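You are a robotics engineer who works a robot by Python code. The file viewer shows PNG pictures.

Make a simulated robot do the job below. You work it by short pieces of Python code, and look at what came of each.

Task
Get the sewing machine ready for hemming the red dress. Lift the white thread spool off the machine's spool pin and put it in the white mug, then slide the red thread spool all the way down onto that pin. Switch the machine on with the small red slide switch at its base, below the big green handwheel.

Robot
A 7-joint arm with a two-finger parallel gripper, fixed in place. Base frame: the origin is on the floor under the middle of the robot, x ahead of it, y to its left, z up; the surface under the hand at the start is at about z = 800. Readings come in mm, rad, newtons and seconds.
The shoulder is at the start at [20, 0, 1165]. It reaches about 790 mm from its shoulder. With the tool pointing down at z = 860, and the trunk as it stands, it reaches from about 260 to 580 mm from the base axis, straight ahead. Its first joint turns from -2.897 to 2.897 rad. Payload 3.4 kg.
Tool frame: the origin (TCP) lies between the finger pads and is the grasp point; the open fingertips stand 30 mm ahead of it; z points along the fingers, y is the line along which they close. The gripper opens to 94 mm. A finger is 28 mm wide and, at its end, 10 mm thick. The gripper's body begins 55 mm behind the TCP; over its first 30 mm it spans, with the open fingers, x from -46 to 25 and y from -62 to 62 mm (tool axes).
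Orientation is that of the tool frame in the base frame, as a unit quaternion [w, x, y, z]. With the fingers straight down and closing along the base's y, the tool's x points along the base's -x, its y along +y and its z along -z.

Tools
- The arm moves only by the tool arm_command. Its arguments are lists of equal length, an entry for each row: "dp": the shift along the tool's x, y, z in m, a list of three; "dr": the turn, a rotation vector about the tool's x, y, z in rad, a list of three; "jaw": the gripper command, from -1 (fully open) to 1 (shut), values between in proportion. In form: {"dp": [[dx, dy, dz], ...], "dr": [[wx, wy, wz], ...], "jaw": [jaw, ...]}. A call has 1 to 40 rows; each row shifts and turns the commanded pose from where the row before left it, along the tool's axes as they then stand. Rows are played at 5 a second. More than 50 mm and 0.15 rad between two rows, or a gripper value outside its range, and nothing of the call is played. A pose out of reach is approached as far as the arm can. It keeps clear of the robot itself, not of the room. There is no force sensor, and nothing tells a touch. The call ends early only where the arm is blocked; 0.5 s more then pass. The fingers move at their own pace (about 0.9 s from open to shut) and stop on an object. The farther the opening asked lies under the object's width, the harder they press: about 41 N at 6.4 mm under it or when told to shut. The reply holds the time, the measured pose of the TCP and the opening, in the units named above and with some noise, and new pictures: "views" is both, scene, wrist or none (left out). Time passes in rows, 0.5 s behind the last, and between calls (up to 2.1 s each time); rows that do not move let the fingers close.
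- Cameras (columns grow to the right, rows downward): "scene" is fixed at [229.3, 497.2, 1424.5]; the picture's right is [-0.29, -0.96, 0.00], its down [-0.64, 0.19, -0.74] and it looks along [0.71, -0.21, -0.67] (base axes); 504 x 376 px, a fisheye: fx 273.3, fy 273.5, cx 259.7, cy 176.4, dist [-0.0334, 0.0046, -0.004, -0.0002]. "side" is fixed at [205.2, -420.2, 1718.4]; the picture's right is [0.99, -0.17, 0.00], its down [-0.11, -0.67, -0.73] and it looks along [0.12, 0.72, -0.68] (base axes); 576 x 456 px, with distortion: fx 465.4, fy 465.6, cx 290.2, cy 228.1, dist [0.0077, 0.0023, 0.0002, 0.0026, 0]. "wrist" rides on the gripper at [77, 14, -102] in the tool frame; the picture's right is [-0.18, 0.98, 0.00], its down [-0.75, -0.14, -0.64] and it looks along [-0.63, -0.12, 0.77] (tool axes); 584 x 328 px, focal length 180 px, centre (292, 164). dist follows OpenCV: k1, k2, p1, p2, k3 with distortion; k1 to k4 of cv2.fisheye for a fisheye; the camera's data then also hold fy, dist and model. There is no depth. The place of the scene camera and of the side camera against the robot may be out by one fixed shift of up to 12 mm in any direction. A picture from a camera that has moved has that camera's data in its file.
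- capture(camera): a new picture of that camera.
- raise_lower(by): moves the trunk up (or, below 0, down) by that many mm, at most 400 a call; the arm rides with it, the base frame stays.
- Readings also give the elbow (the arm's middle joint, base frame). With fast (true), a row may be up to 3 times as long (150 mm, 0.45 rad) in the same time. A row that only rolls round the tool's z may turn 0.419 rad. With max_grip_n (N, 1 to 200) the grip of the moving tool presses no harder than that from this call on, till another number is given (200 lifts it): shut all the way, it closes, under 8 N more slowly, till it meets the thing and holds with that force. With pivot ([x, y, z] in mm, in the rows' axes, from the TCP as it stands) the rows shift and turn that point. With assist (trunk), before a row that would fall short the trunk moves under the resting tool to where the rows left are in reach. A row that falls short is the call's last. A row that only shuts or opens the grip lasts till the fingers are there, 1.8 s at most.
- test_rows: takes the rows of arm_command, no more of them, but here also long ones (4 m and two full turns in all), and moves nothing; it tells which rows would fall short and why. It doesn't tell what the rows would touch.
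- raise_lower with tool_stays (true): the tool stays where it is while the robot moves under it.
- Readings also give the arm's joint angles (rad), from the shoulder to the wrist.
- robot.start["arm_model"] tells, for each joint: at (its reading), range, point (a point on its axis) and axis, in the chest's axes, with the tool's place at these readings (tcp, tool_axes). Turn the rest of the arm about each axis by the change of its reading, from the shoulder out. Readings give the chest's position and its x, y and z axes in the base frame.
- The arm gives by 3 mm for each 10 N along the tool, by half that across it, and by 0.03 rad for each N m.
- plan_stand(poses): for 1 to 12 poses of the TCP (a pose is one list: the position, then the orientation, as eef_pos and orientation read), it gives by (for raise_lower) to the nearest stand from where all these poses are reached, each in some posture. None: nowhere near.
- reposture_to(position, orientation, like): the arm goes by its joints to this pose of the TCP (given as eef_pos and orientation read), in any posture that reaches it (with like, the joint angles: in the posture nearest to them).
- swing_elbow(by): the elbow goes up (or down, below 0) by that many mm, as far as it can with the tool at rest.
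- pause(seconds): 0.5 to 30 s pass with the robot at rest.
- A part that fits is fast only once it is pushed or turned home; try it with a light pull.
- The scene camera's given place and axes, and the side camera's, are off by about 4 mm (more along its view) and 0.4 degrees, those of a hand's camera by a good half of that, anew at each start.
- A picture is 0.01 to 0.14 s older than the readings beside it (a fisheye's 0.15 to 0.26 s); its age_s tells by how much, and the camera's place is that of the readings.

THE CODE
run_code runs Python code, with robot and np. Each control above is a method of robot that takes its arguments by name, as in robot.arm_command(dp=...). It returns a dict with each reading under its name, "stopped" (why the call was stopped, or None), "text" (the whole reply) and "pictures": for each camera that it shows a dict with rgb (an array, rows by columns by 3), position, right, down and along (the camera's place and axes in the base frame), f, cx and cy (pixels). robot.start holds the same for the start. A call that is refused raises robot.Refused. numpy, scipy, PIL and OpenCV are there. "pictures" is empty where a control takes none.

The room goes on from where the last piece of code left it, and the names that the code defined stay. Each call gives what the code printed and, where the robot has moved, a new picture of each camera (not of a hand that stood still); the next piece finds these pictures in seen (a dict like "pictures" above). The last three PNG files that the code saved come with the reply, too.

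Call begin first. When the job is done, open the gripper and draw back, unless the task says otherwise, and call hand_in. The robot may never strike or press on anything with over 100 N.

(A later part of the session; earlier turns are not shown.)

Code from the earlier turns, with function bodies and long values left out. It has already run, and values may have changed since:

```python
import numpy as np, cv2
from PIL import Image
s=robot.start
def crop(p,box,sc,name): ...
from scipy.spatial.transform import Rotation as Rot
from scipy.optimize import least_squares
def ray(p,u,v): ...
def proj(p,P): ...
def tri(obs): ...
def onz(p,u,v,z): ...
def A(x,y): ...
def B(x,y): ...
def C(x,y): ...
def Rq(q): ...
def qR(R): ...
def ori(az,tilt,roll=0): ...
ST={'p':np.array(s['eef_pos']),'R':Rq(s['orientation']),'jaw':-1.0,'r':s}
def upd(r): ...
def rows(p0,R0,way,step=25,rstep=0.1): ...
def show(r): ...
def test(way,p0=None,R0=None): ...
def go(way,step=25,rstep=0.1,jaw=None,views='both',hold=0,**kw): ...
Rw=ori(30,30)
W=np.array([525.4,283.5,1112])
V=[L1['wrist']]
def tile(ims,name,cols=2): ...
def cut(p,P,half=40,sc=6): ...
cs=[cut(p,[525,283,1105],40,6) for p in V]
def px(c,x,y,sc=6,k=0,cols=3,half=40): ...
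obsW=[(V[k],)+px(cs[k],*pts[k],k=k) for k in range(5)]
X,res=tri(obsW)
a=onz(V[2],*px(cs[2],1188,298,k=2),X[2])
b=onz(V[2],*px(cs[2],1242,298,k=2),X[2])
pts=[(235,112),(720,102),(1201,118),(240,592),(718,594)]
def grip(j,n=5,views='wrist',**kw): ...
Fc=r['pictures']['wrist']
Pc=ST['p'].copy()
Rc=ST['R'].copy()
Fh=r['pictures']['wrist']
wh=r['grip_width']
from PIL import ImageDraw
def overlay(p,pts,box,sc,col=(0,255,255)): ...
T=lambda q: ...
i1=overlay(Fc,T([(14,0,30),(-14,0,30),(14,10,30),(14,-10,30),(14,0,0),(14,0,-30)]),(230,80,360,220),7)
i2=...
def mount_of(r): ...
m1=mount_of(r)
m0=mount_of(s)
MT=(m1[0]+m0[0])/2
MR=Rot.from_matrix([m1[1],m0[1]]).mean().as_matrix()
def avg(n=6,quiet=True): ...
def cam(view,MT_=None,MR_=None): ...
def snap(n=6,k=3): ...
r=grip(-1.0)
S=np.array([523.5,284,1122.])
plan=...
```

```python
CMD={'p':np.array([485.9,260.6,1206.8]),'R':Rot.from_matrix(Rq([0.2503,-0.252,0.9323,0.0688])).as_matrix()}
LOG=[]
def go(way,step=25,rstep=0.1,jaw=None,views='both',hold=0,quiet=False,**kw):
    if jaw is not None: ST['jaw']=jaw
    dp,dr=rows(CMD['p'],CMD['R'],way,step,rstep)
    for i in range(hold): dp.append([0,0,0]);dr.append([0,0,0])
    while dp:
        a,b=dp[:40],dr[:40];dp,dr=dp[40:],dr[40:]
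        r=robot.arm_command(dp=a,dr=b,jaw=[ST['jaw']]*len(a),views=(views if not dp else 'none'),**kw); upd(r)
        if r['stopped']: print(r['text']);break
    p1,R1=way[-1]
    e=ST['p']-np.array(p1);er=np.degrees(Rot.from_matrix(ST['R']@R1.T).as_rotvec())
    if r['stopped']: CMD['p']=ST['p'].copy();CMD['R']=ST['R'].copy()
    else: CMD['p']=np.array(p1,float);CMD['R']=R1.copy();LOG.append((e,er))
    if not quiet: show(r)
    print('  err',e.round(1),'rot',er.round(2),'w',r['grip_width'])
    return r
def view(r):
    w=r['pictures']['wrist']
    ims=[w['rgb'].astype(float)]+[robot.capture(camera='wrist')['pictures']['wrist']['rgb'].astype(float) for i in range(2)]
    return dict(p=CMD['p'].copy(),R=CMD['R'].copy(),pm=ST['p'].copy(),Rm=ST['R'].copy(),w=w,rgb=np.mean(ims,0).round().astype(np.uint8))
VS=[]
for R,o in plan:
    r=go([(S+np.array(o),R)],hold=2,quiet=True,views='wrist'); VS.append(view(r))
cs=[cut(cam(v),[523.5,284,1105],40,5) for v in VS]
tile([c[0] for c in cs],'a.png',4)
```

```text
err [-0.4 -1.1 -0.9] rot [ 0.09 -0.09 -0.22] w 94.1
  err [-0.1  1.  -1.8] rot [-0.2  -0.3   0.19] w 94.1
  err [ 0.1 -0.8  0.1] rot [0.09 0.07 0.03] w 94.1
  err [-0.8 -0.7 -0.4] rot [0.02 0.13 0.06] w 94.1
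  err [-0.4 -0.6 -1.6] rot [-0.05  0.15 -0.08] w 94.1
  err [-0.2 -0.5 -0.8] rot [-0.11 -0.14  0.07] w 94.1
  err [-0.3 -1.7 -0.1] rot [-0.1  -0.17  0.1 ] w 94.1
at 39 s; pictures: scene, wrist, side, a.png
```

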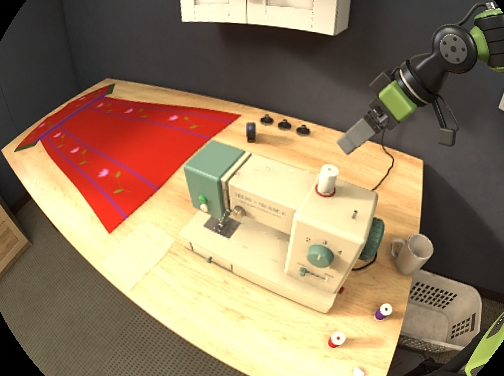

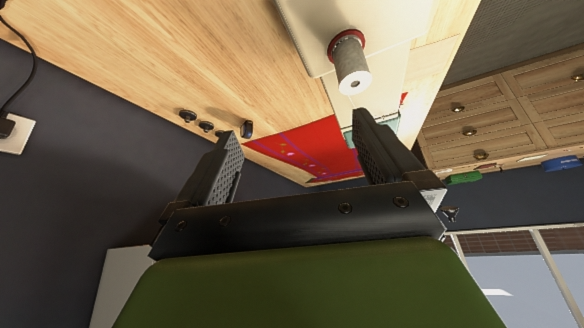

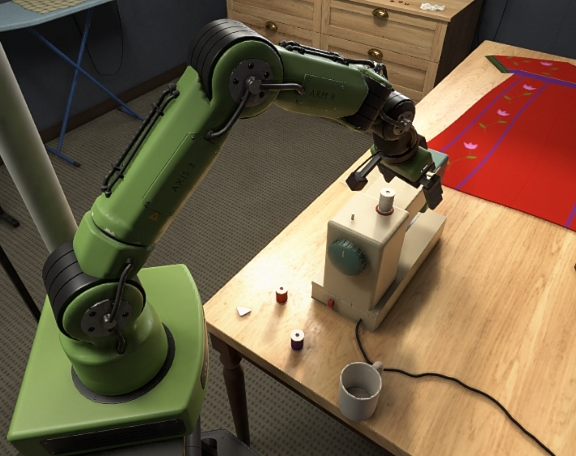

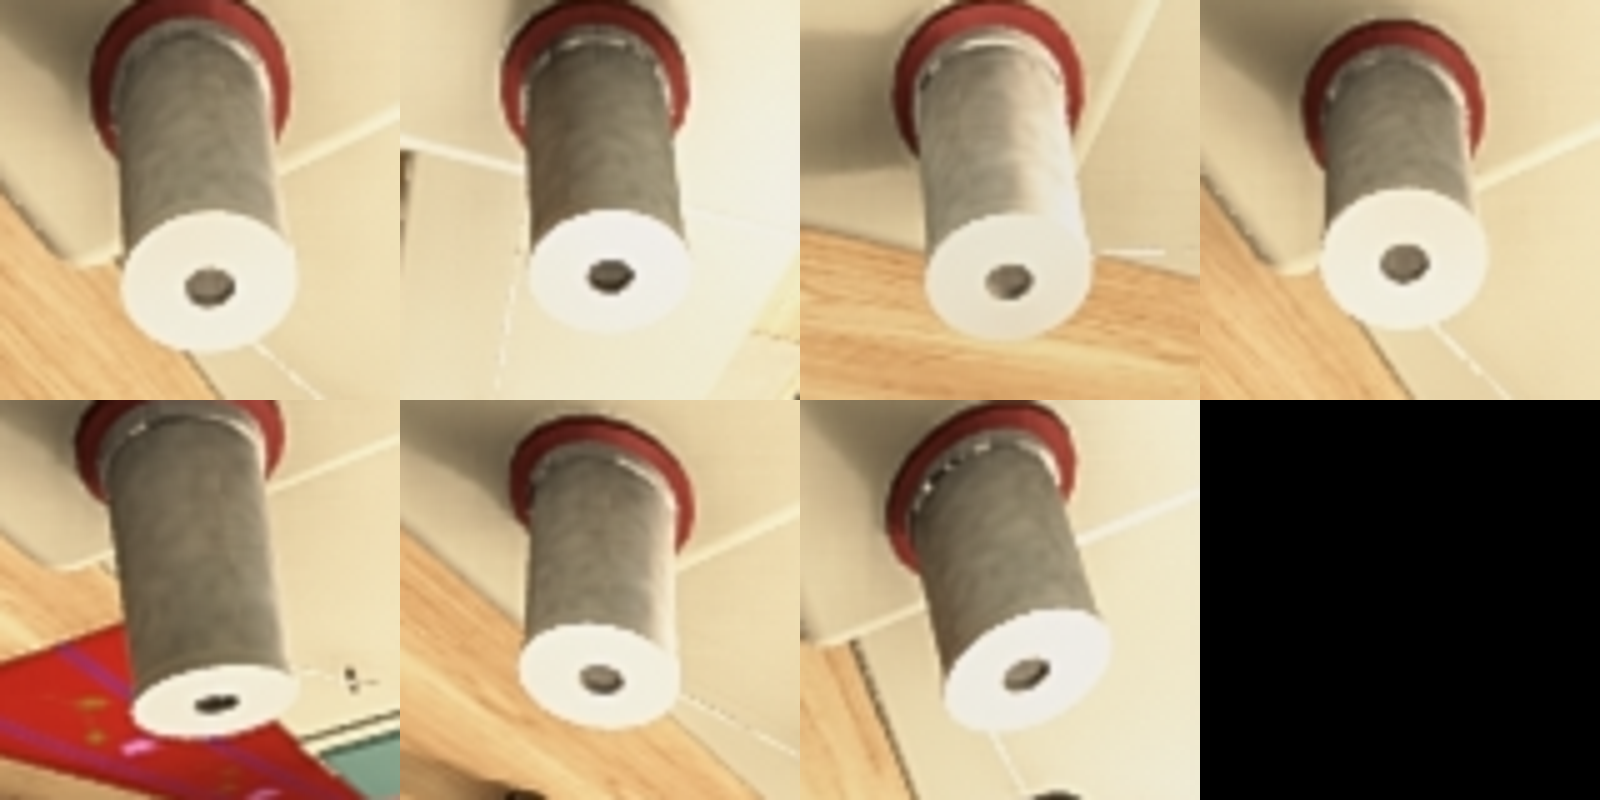

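```python
ms=[]
for v in VS:
    w=v['w']; ms.append((v['R'].T@(w['position']-v['p']), v['R'].T@np.stack([w['right'],w['down'],w['along']],1)))
print(np.mean([m[0] for m in ms],0),np.std([m[0] for m in ms],0))
off=np.mean([l[0] for l in LOG],0);print('off',off,np.mean([l[1] for l in LOG],0))
def blob(rgb,u,v,rad=7,dark=True,ch=None):
    g=rgb.astype(float).mean(2) if ch is None else rgb[...,ch].astype(float)
    for it in range(3):
        yy,xx=np.mgrid[0:g.shape[0],0:g.shape[1]]
        m=(xx-u)**2+(yy-v)**2<=rad**2
        hi=np.percentile(g[m],85);lo=np.percentile(g[m],5)
        w=np.clip((hi-g-0.15*(hi-lo))/(0.35*(hi-lo)),0,1)*m
        u=(w*xx).sum()/w.sum();v=(w*yy).sum()/w.sum()
    return u,v
pts=[(210,287),(611,276),(1008,282),(1405,263),(216,704),(602,679),(1026,675)]
HP=[]
for k,v in enumerate(VS):
    u0=px(cs[k],*pts[k],sc=5,k=k,cols=4)
    u1=blob(v['rgb'],*u0,rad=7 if k!=4 else 5.5);print(np.round(u0,2),np.round(u1,2));HP.append(u1 if k!=4 else u0)
MT0=np.array([77,13.8,-101.8]);MR0=MR.copy()
FL=[(230+(x+.5)/7-.5,80+(y+.5)/7-.5) for x,y in[(421,300),(419,600),(416,760)]]
def resid(x,full=False):
    mt=MT0+x[:3];mr=MR0@Rot.from_rotvec(np.radians(x[3:6])).as_matrix();X=x[6:9]
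    out=[]
    for v,h in zip(VS,HP): out+=list((proj(cam(v,mt,mr),X)-h)/0.5)
    c=cam(dict(p=np.zeros(3),R=np.eye(3),rgb=None),mt,mr)
    for f in FL:
        o,d=ray(c,*f);out.append((o+d*(14-o[0])/d[0])[1]/0.4)
    out+=list(x[:3]/1.5)+list(x[3:6]/0.25)
    return np.array(out)
sol=least_squares(resid,np.r_[np.zeros(6),S]);print(sol.x.round(2));print(sol.fun.round(1))
print('sd',np.sqrt(np.diag(np.linalg.inv(sol.jac.T@sol.jac))).round(2))
print(tri([(cam(v,MT0,MR0),)+tuple(h) for v,h in zip(VS,HP)]))
```

```text
[  77.8153982    13.99157556 -102.14322378] [0.82087006 0.72018064 0.9571348 ]
off [-0.3        -0.62857143 -0.78571429] [-0.03701476 -0.05140226  0.02220053]
[284.6  78. ] [284.45  78.11]
[280.8  88.8] [280.61  88.87]
[289.2  85. ] [289.43  84.94]
[288.6  98.2] [288.41  98.3 ]
[285.8  93.4] [285.83  93.38]
[238.  101.4] [237.86 101.53]
[354.8  83.6] [354.78  83.51]
[ 5.0000e-02 -2.1000e-01  7.7000e-01 -2.0000e-02 -1.0000e-01  1.7000e-01
  5.2313e+02  2.8361e+02  1.1235e+03]
[ 0.7 -1.9 -0.4  0.4  0.1  0.6  0.7 -0.   0.1  0.8 -0.3 -0.3 -1.   0.6
 -0.5  0.3  0.3  0.  -0.1  0.5 -0.1 -0.4  0.7]
sd [0.92 0.48 1.11 0.23 0.2  0.18 0.42 0.36 1.24]
(array([ 522.9,  283.8, 1123.9]), [0.8, 0.3, 0.2, 0.3, 0.4, 0.4, 0.7])
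at 39 s; pictures: none, as the robot has not moved
```

```python
MT=MT0+sol.x[:3];MR=MR0@Rot.from_rotvec(np.radians(sol.x[3:6])).as_matrix()
SW=sol.x[6:9].copy()
G=np.array([SW[0],SW[1],1108.5])-10*Rw[:,2]
print(G)
r=go([(G+np.array([0,0,70]),Rw)],jaw=-0.4,quiet=True)
r=go([(G,Rw)],step=10,hold=2)
v=view(r);Vpre=v
im=overlay(cam(v),[SW,[SW[0],SW[1],1076]],(220,70,370,230),6);im.save('a.png')
crop(r['pictures']['scene'],(290,130,400,230),8,'b.png')
```

```text
[ 518.79886087  281.1117483  1117.16025404]
  err [-0.9 -2.1 -1. ] rot [-0.11 -0.03 -0.03] w 65.9
t 41.8 pos [518.4, 280.3, 1115.8] q [0.251, -0.251, 0.933, 0.067] w 65.9 stopped None
  joints [-0.529, 0.815, -0.044, 1.529, -0.04, 0.269, 0.005] elbow [244.4, 131.4, 1450.9] chest [2.2, 2.4, 1254.6]
  err [-0.4 -0.8 -1.4] rot [ 0.   -0.11  0.1 ] w 65.9
at 42 s; pictures: scene, wrist, side, a.png, b.png
```

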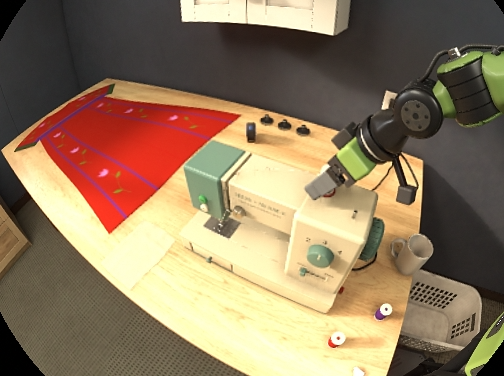

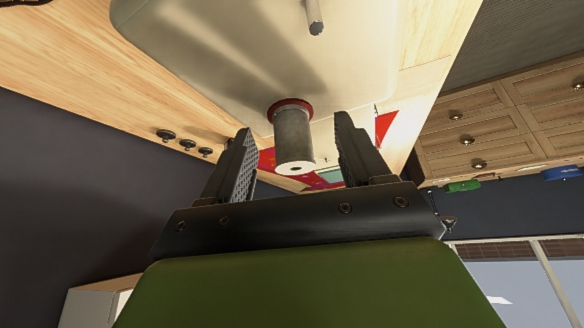

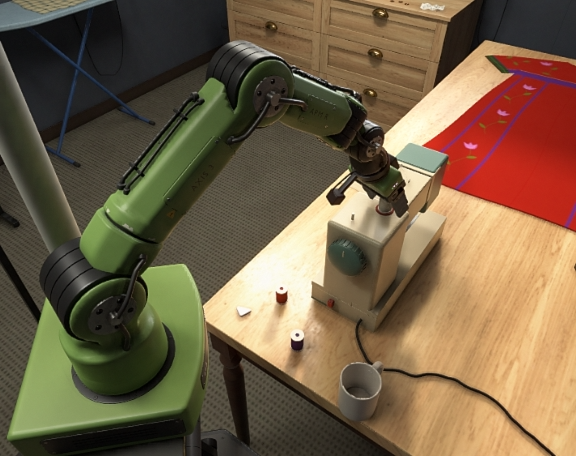

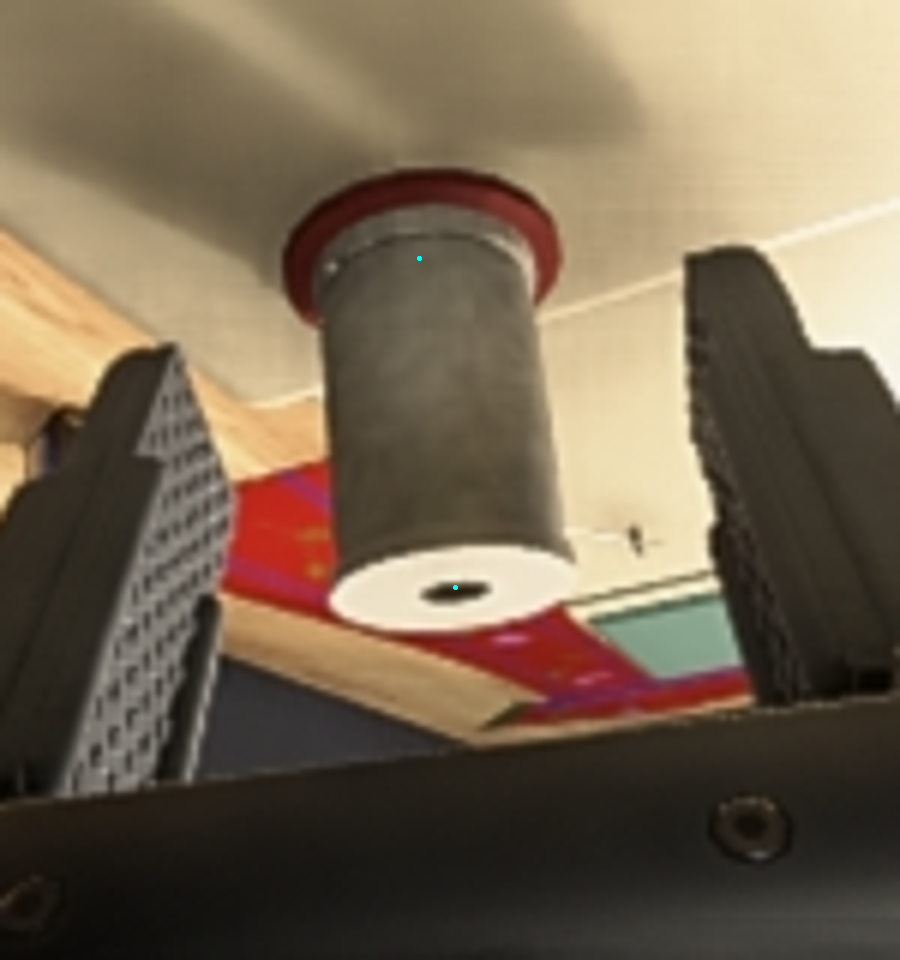

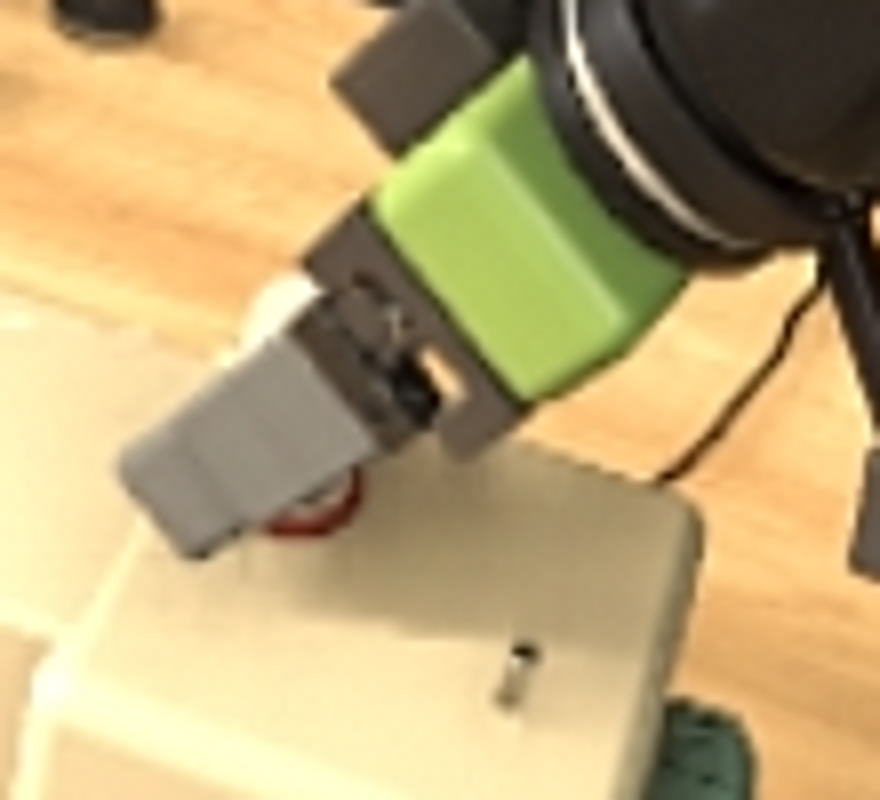

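```python
r=grip(1.0,n=9,max_grip_n=15)
v=view(r);Vg=v
overlay(cam(v),[SW,[SW[0],SW[1],1076]],(220,70,370,230),6).save('a.png')
```

```text
t 46.2 pos [518.2, 280.4, 1115.6] q [0.251, -0.25, 0.933, 0.065] w 33.1 stopped None
  joints [-0.531, 0.817, -0.042, 1.527, -0.037, 0.271, 0.005] elbow [244.9, 128.1, 1453.2] chest [2.1, 2.4, 1254.6]
at 46 s; pictures: scene, wrist, side, a.png
```

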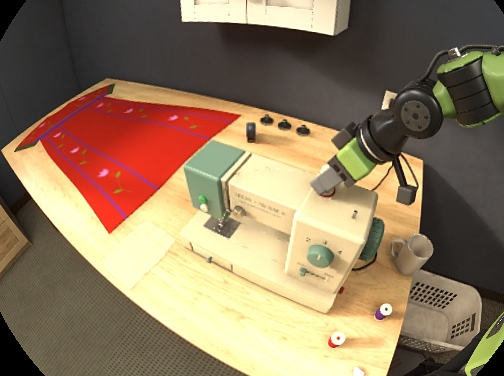

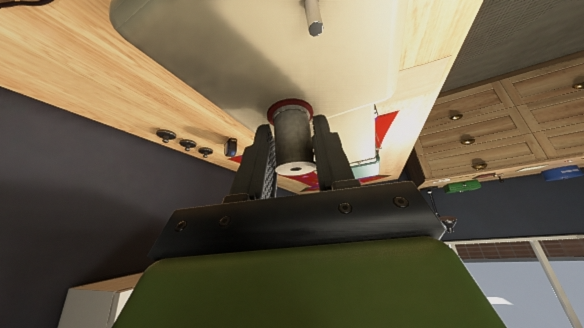

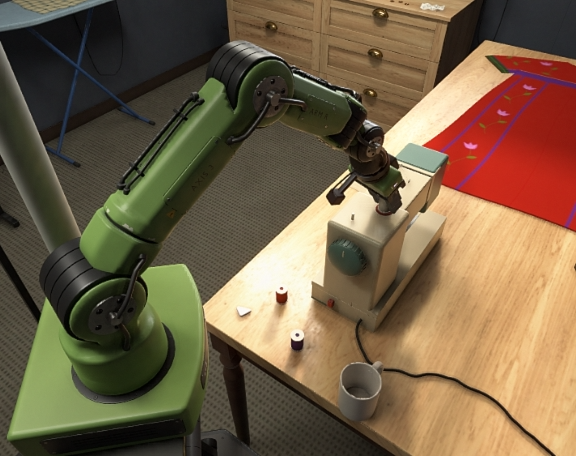

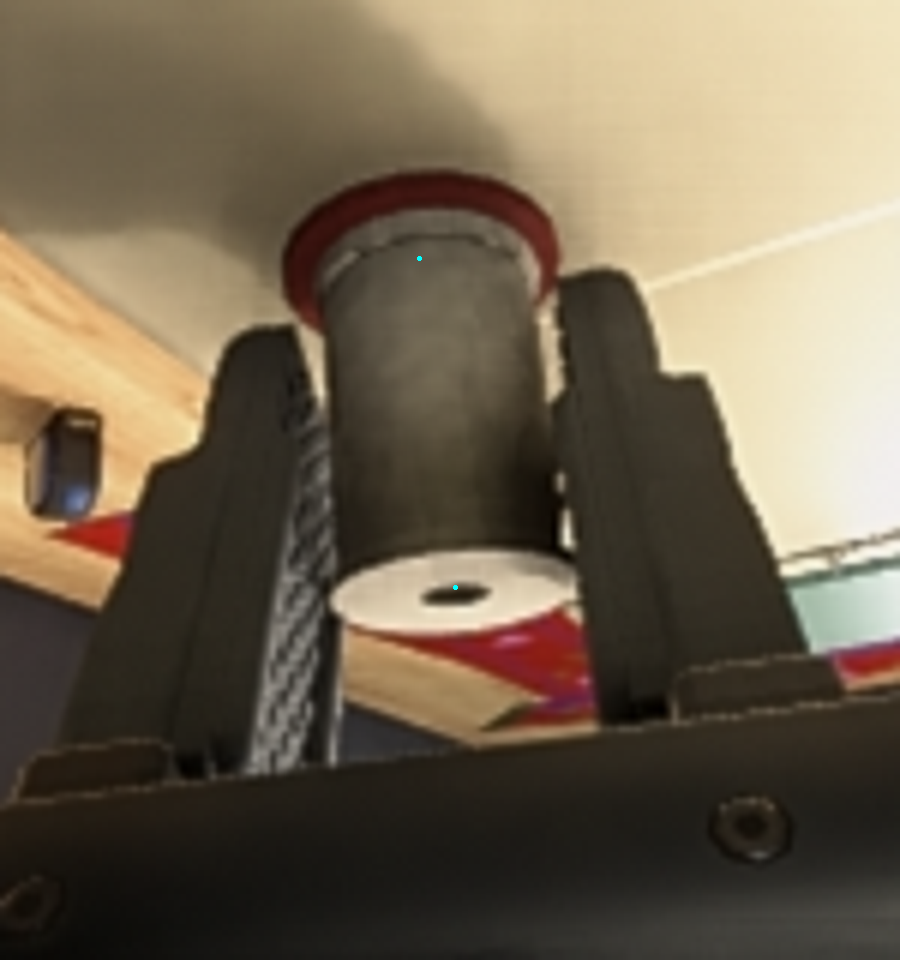

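```python
ims=[];VL=[]
for dz in (12,30):
    r=go([(G+np.array([0,0,dz]),Rw)],step=4,hold=1,quiet=True)
    v=view(r);VL.append(v)
    ims.append(overlay(cam(v),[SW+[0,0,dz],[SW[0],SW[1],1076]],(230,50,360,210),6))
tile(ims,'a.png')
```

```text
err [ 0.8 -0.6 -0.1] rot [-0.18 -0.16 -0.06] w 33.1
  err [-0.2 -1.7 -1.7] rot [-0.13  0.08 -0.02] w 33.1
at 49 s; pictures: scene, wrist, side, a.png
```

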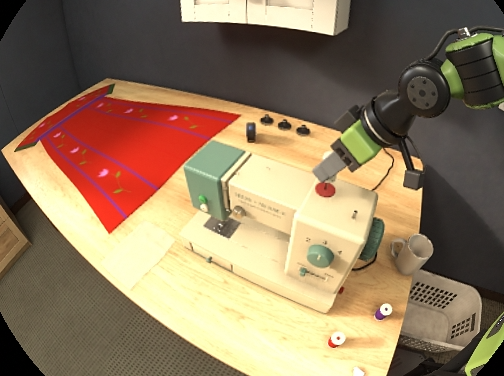

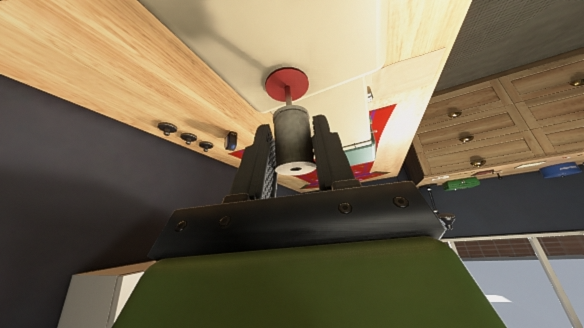

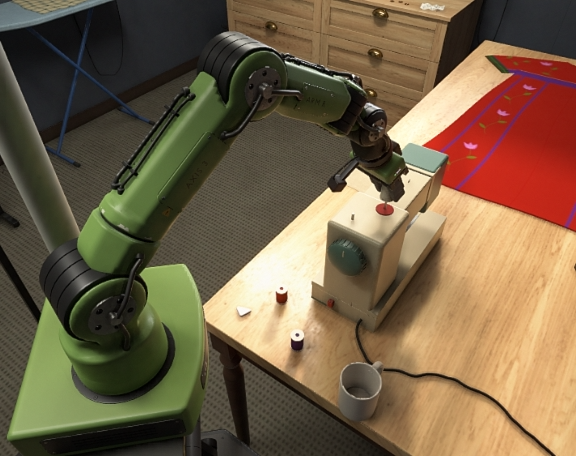

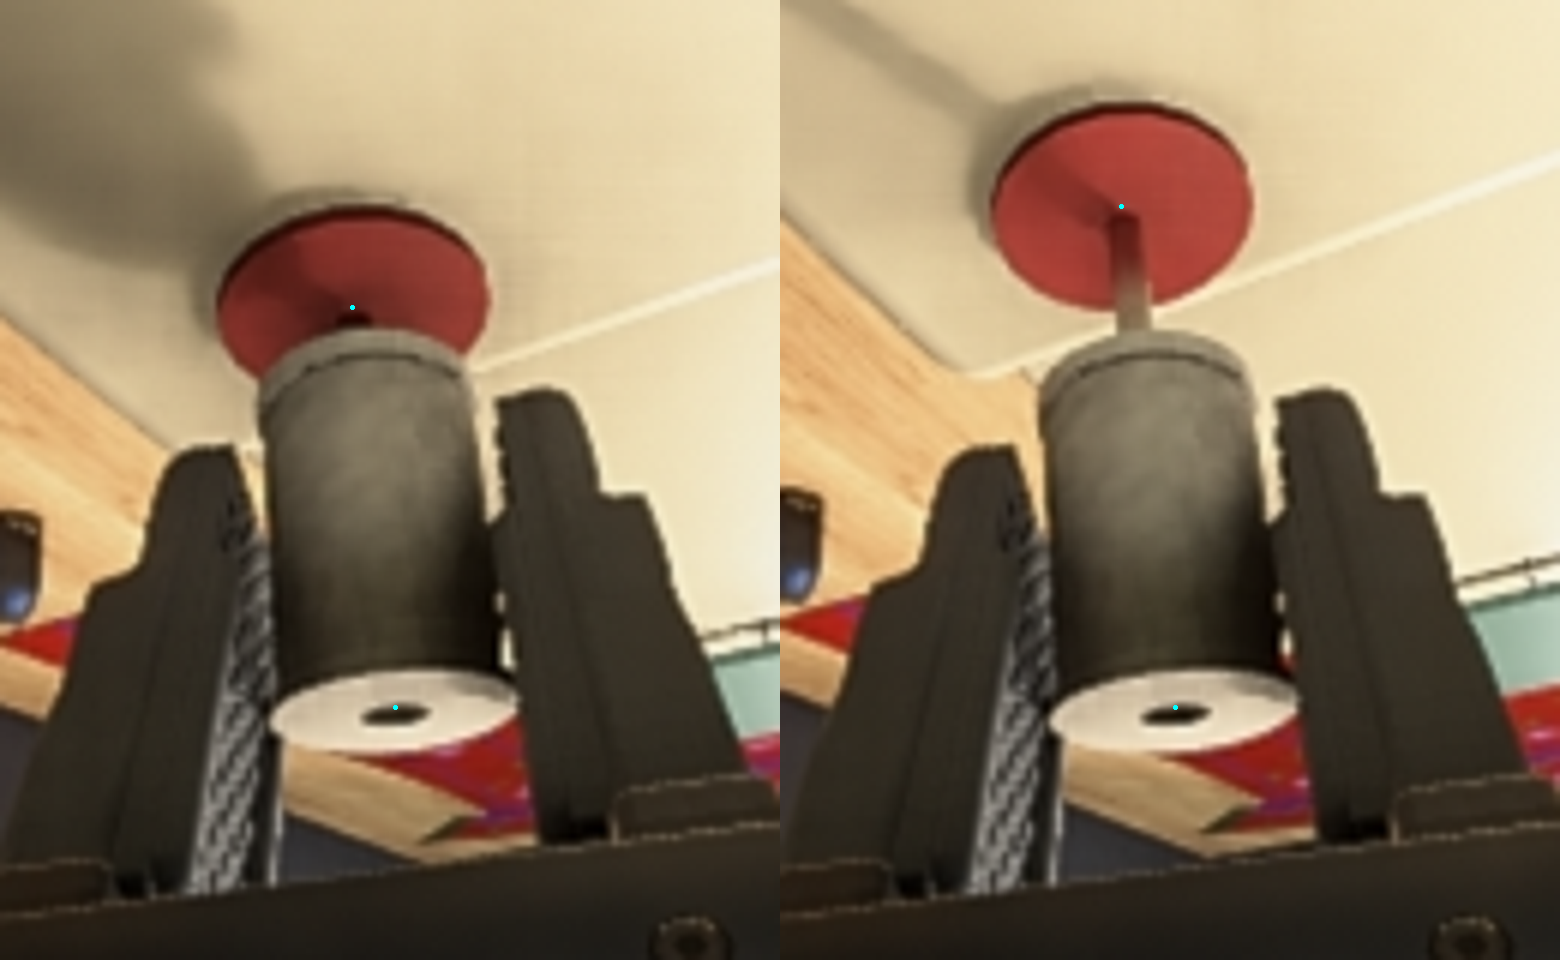

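```python
ims=[]
for dz in (45,58,75):
    r=go([(G+np.array([0,0,dz]),Rw)],step=4,hold=1,quiet=True)
    v=view(r);VL.append(v)
    ims.append(overlay(cam(v),[SW+[0,0,dz],[SW[0],SW[1],1076],SW],(250,30,330,190),6))
tile(ims,'a.png',3)
```

```text
err [ 0.9 -0.  -0.1] rot [-0.13 -0.04  0.08] w 33.1
  err [-0.6 -0.7 -0.3] rot [-0.13 -0.04  0.08] w 33.1
  err [-0.3 -0.  -1.4] rot [-0.13 -0.04  0.08] w 33.1
at 52 s; pictures: scene, wrist, side, a.png
```

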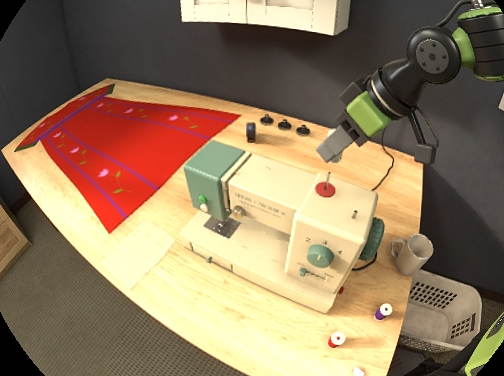

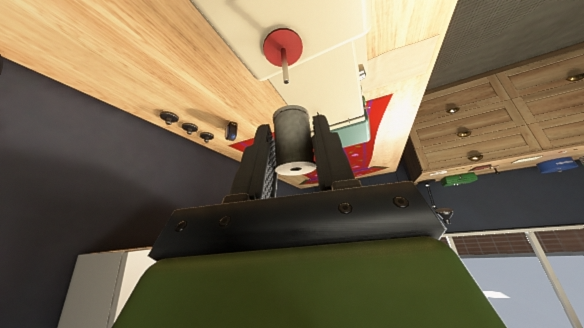

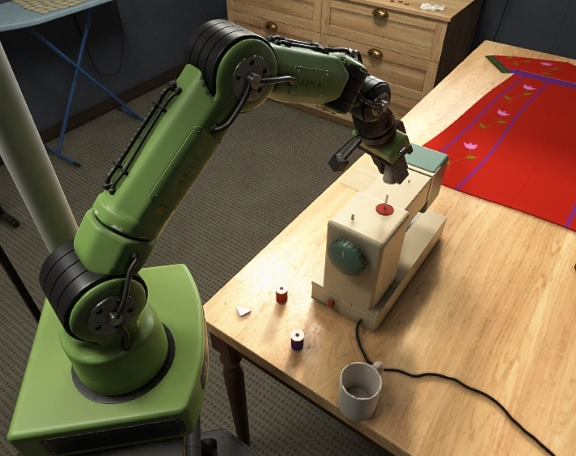

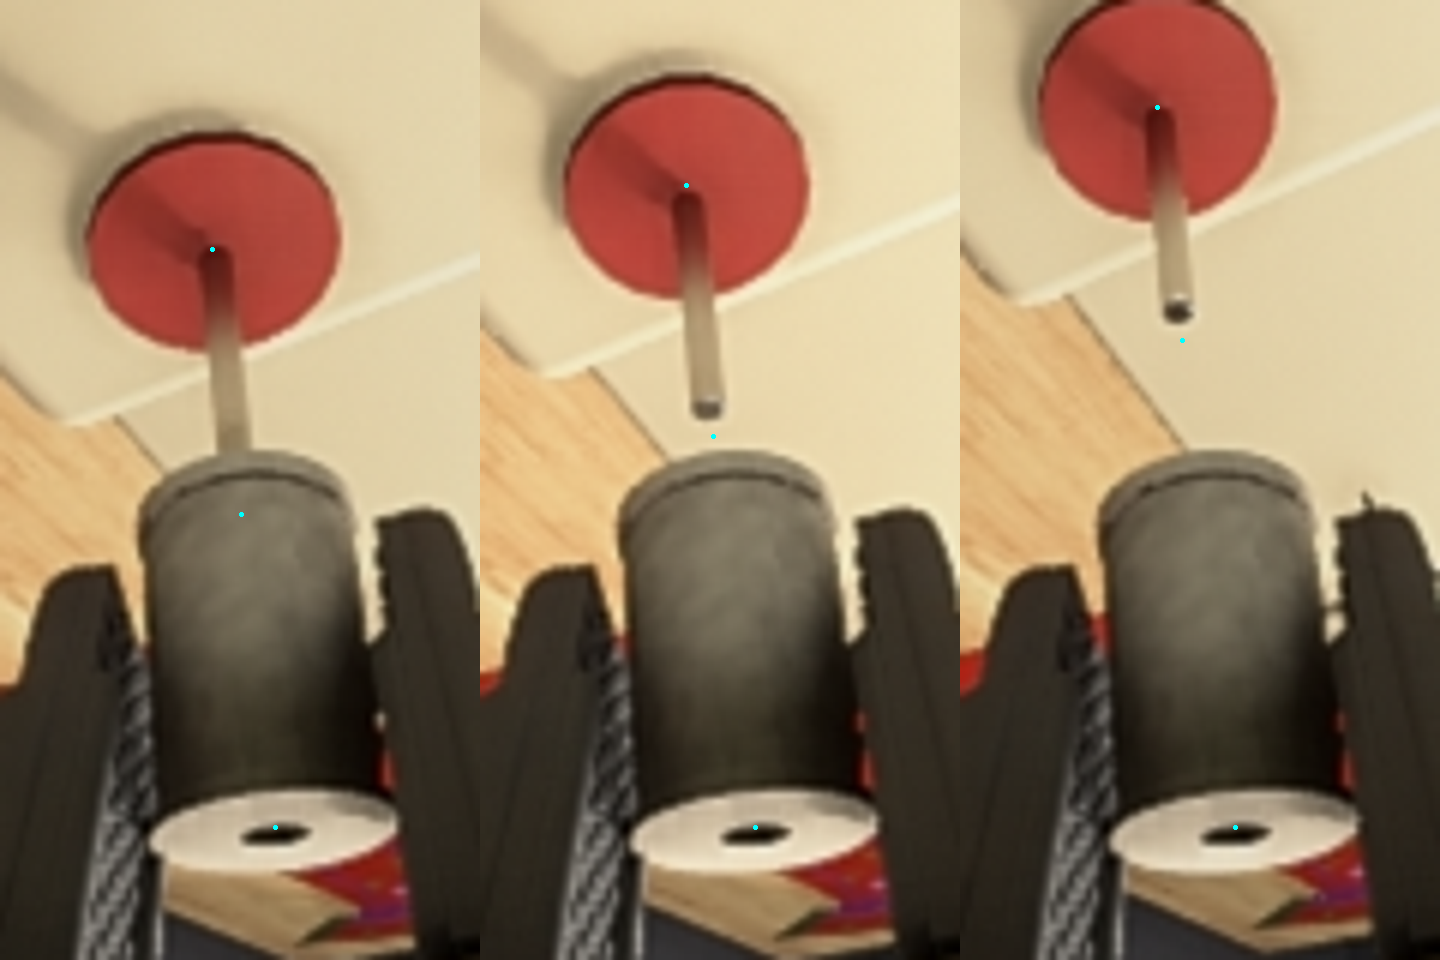

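```python
VP=[VL[-2],VL[-1]]
for R,o in [(ori(75,30),(-10,-10,75)),(ori(-15,30),(-10,0,75)),(ori(30,18),(0,0,75)),(ori(30,45),(-25,-15,70))]:
    r=go([(S+np.array(o),R)],hold=2,quiet=True,views='wrist'); VP.append(view(r))
cs=[cut(cam(v),[523.1,283.6,1100],40,6) for v in VP]
tile([c[0] for c in cs],'a.png',3)
```

```text
err [-1.9 -1.2 -1.5] rot [-0.27 -0.03  0.18] w 33.1
  err [-1.1  0.8 -1. ] rot [-0.02 -0.4  -0.21] w 33.1
  err [-0.6 -1.4  0. ] rot [0.16 0.05 0.07] w 33.1
  err [ 0.2 -0.5 -2.1] rot [-0.13 -0.09  0.05] w 33.1
at 62 s; pictures: scene, wrist, side, a.png
```

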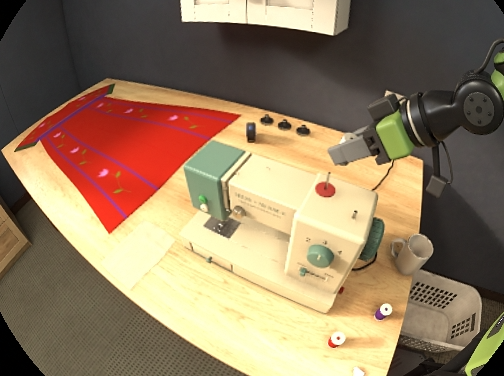

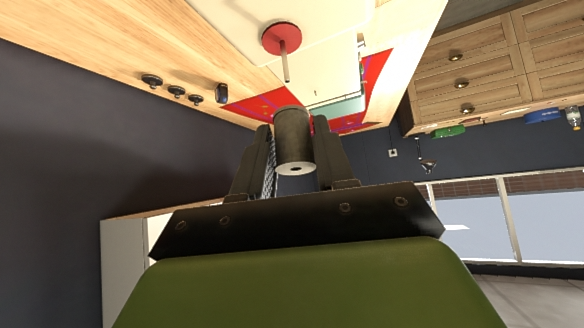

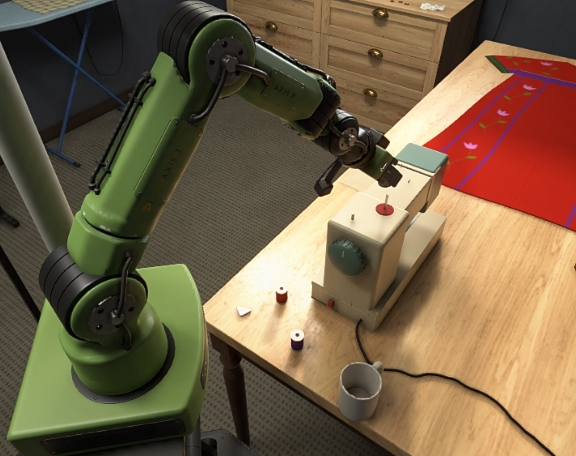

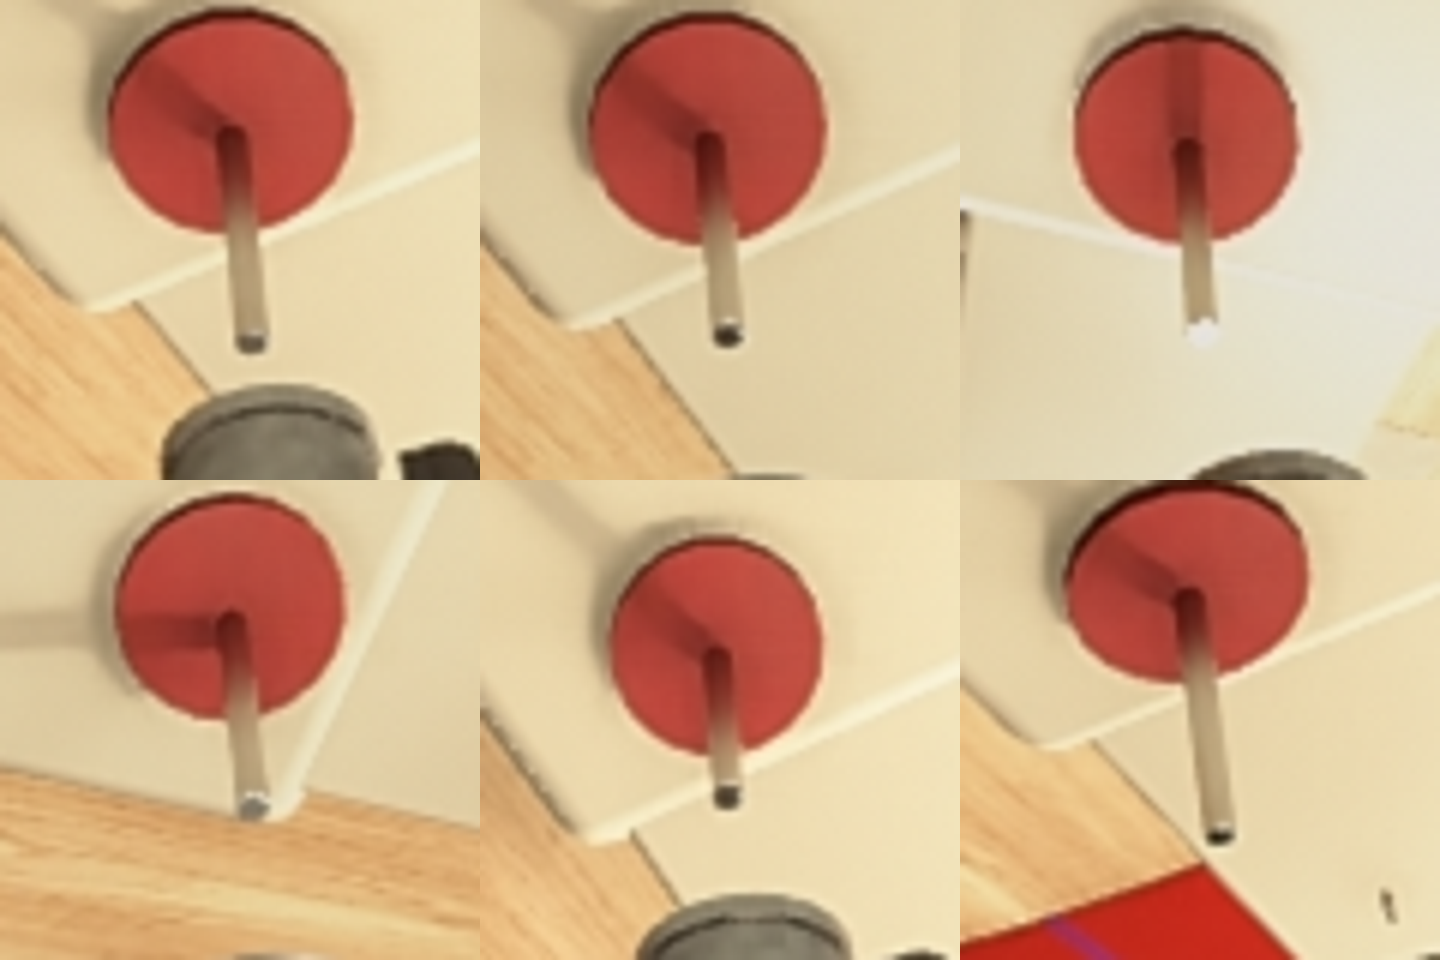

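```python
tips=[(251,342),(727,335),(1202,333),(253,807),(727,797),(1219,835)]
PT,res=tri([(cam(VP[k]),)+px(cs[k],*tips[k],k=k) for k in range(6)]);print('tip',PT,res)
bs=[(232,138),(710,143),(1187,151),(231,623),(717,659),(1189,599)]
PB,res=tri([(cam(VP[k]),)+px(cs[k],*bs[k],k=k) for k in range(6)]);print('base',PB,res)
M=np.array([412,9,890.])
way=[(np.array([480,230,1205]),ori(25,30)),(np.array([420,20,1190]),ori(0,15)),(np.array([412,9,1000]),ori(0,5))]
test(way,CMD['p'],CMD['R'])
r=go(way,hold=2)
VM=[view(r)]
crop(r['pictures']['wrist'],(190,0,400,190),5,'a.png')
```

```text
tip [ 523.8  283.6 1117.8] [0.2, 0.4, 0.6, 0.8, 0.3, 0.3]
base [ 523.4  283.7 1079.1] [0.2, 0.6, 0.7, 0.9, 0.3, 0.5]
every row is in reach
t 66.8 pos [412.4, 8.3, 999.4] q [0.045, -0.001, 0.999, -0.002] w 33.1 stopped None
  joints [-0.14, 0.862, -0.195, 1.995, -0.147, 0.199, 0.054] elbow [285.0, 29.0, 1438.6] chest [2.3, 0.5, 1253.6]
  err [ 0.4 -0.7 -0.6] rot [-0.23 -0.16  0.1 ] w 33.1
at 67 s; pictures: scene, wrist, side, a.png
```

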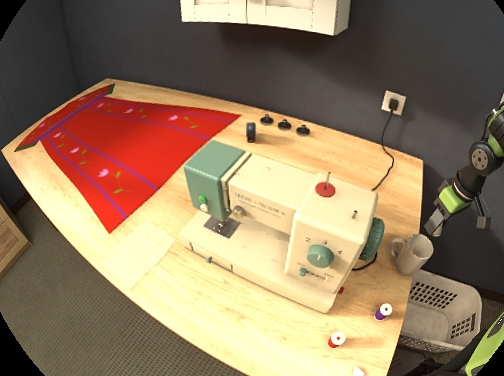

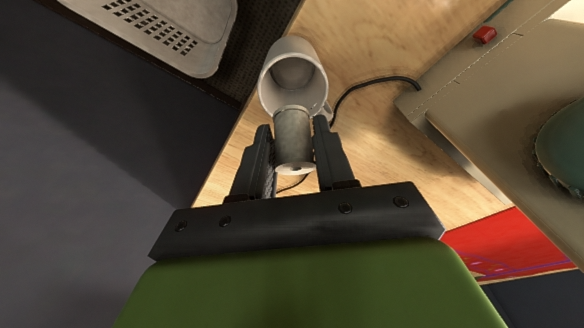

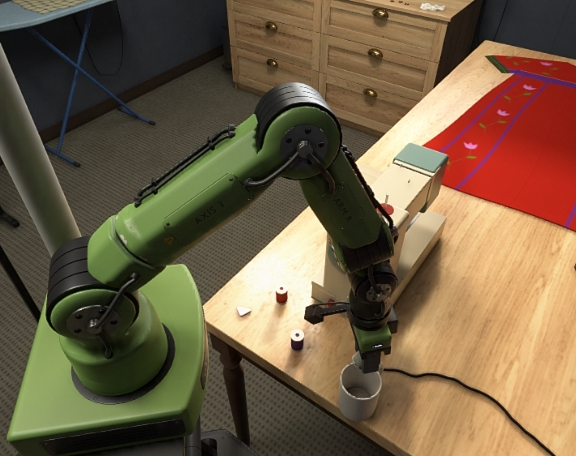

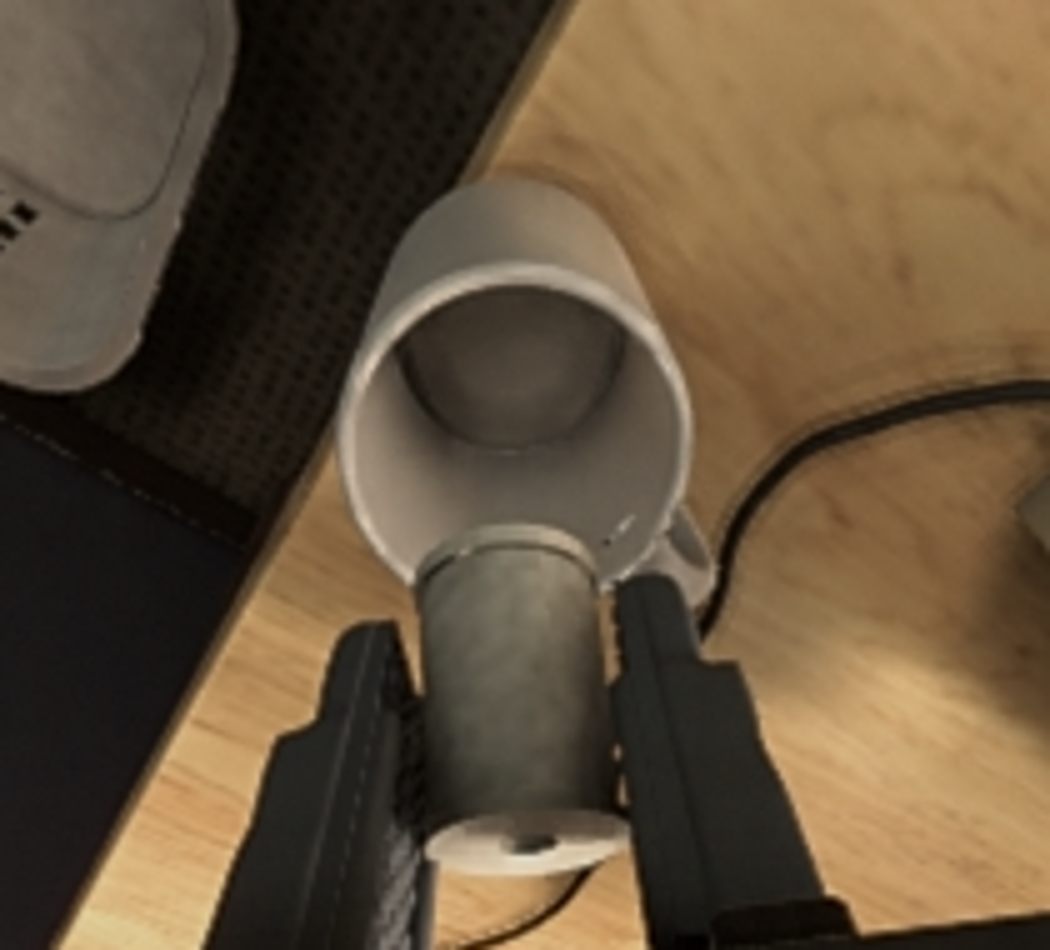

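```python
for p_,R in [((435,-15,985),ori(35,5)),((400,25,975),ori(-30,15))]:
    r=go([(np.array(p_,float),R)],hold=2,quiet=True,views='wrist'); VM.append(view(r))
def circ(c,rad,n=36): 
    a=np.linspace(0,2*np.pi,n,endpoint=False);return np.stack([c[0]+rad*np.cos(a),c[1]+rad*np.sin(a),np.full(n,c[2])],1)
cs=[cut(cam(v),[412,9,885],60,6) for v in VM]
print([c[1] for c in cs])
tile([c[0] for c in cs],'a.png',2)
```

```text
err [ 1.2 -2.1 -1.1] rot [ 0.07 -0.26 -0.06] w 33.1
  err [ 1.1 -0.4  0.2] rot [-0.07 -0.08  0.19] w 33.1
[(231, 30), (261, 25), (225, 42)]
at 72 s; pictures: scene, wrist, side, a.png
```

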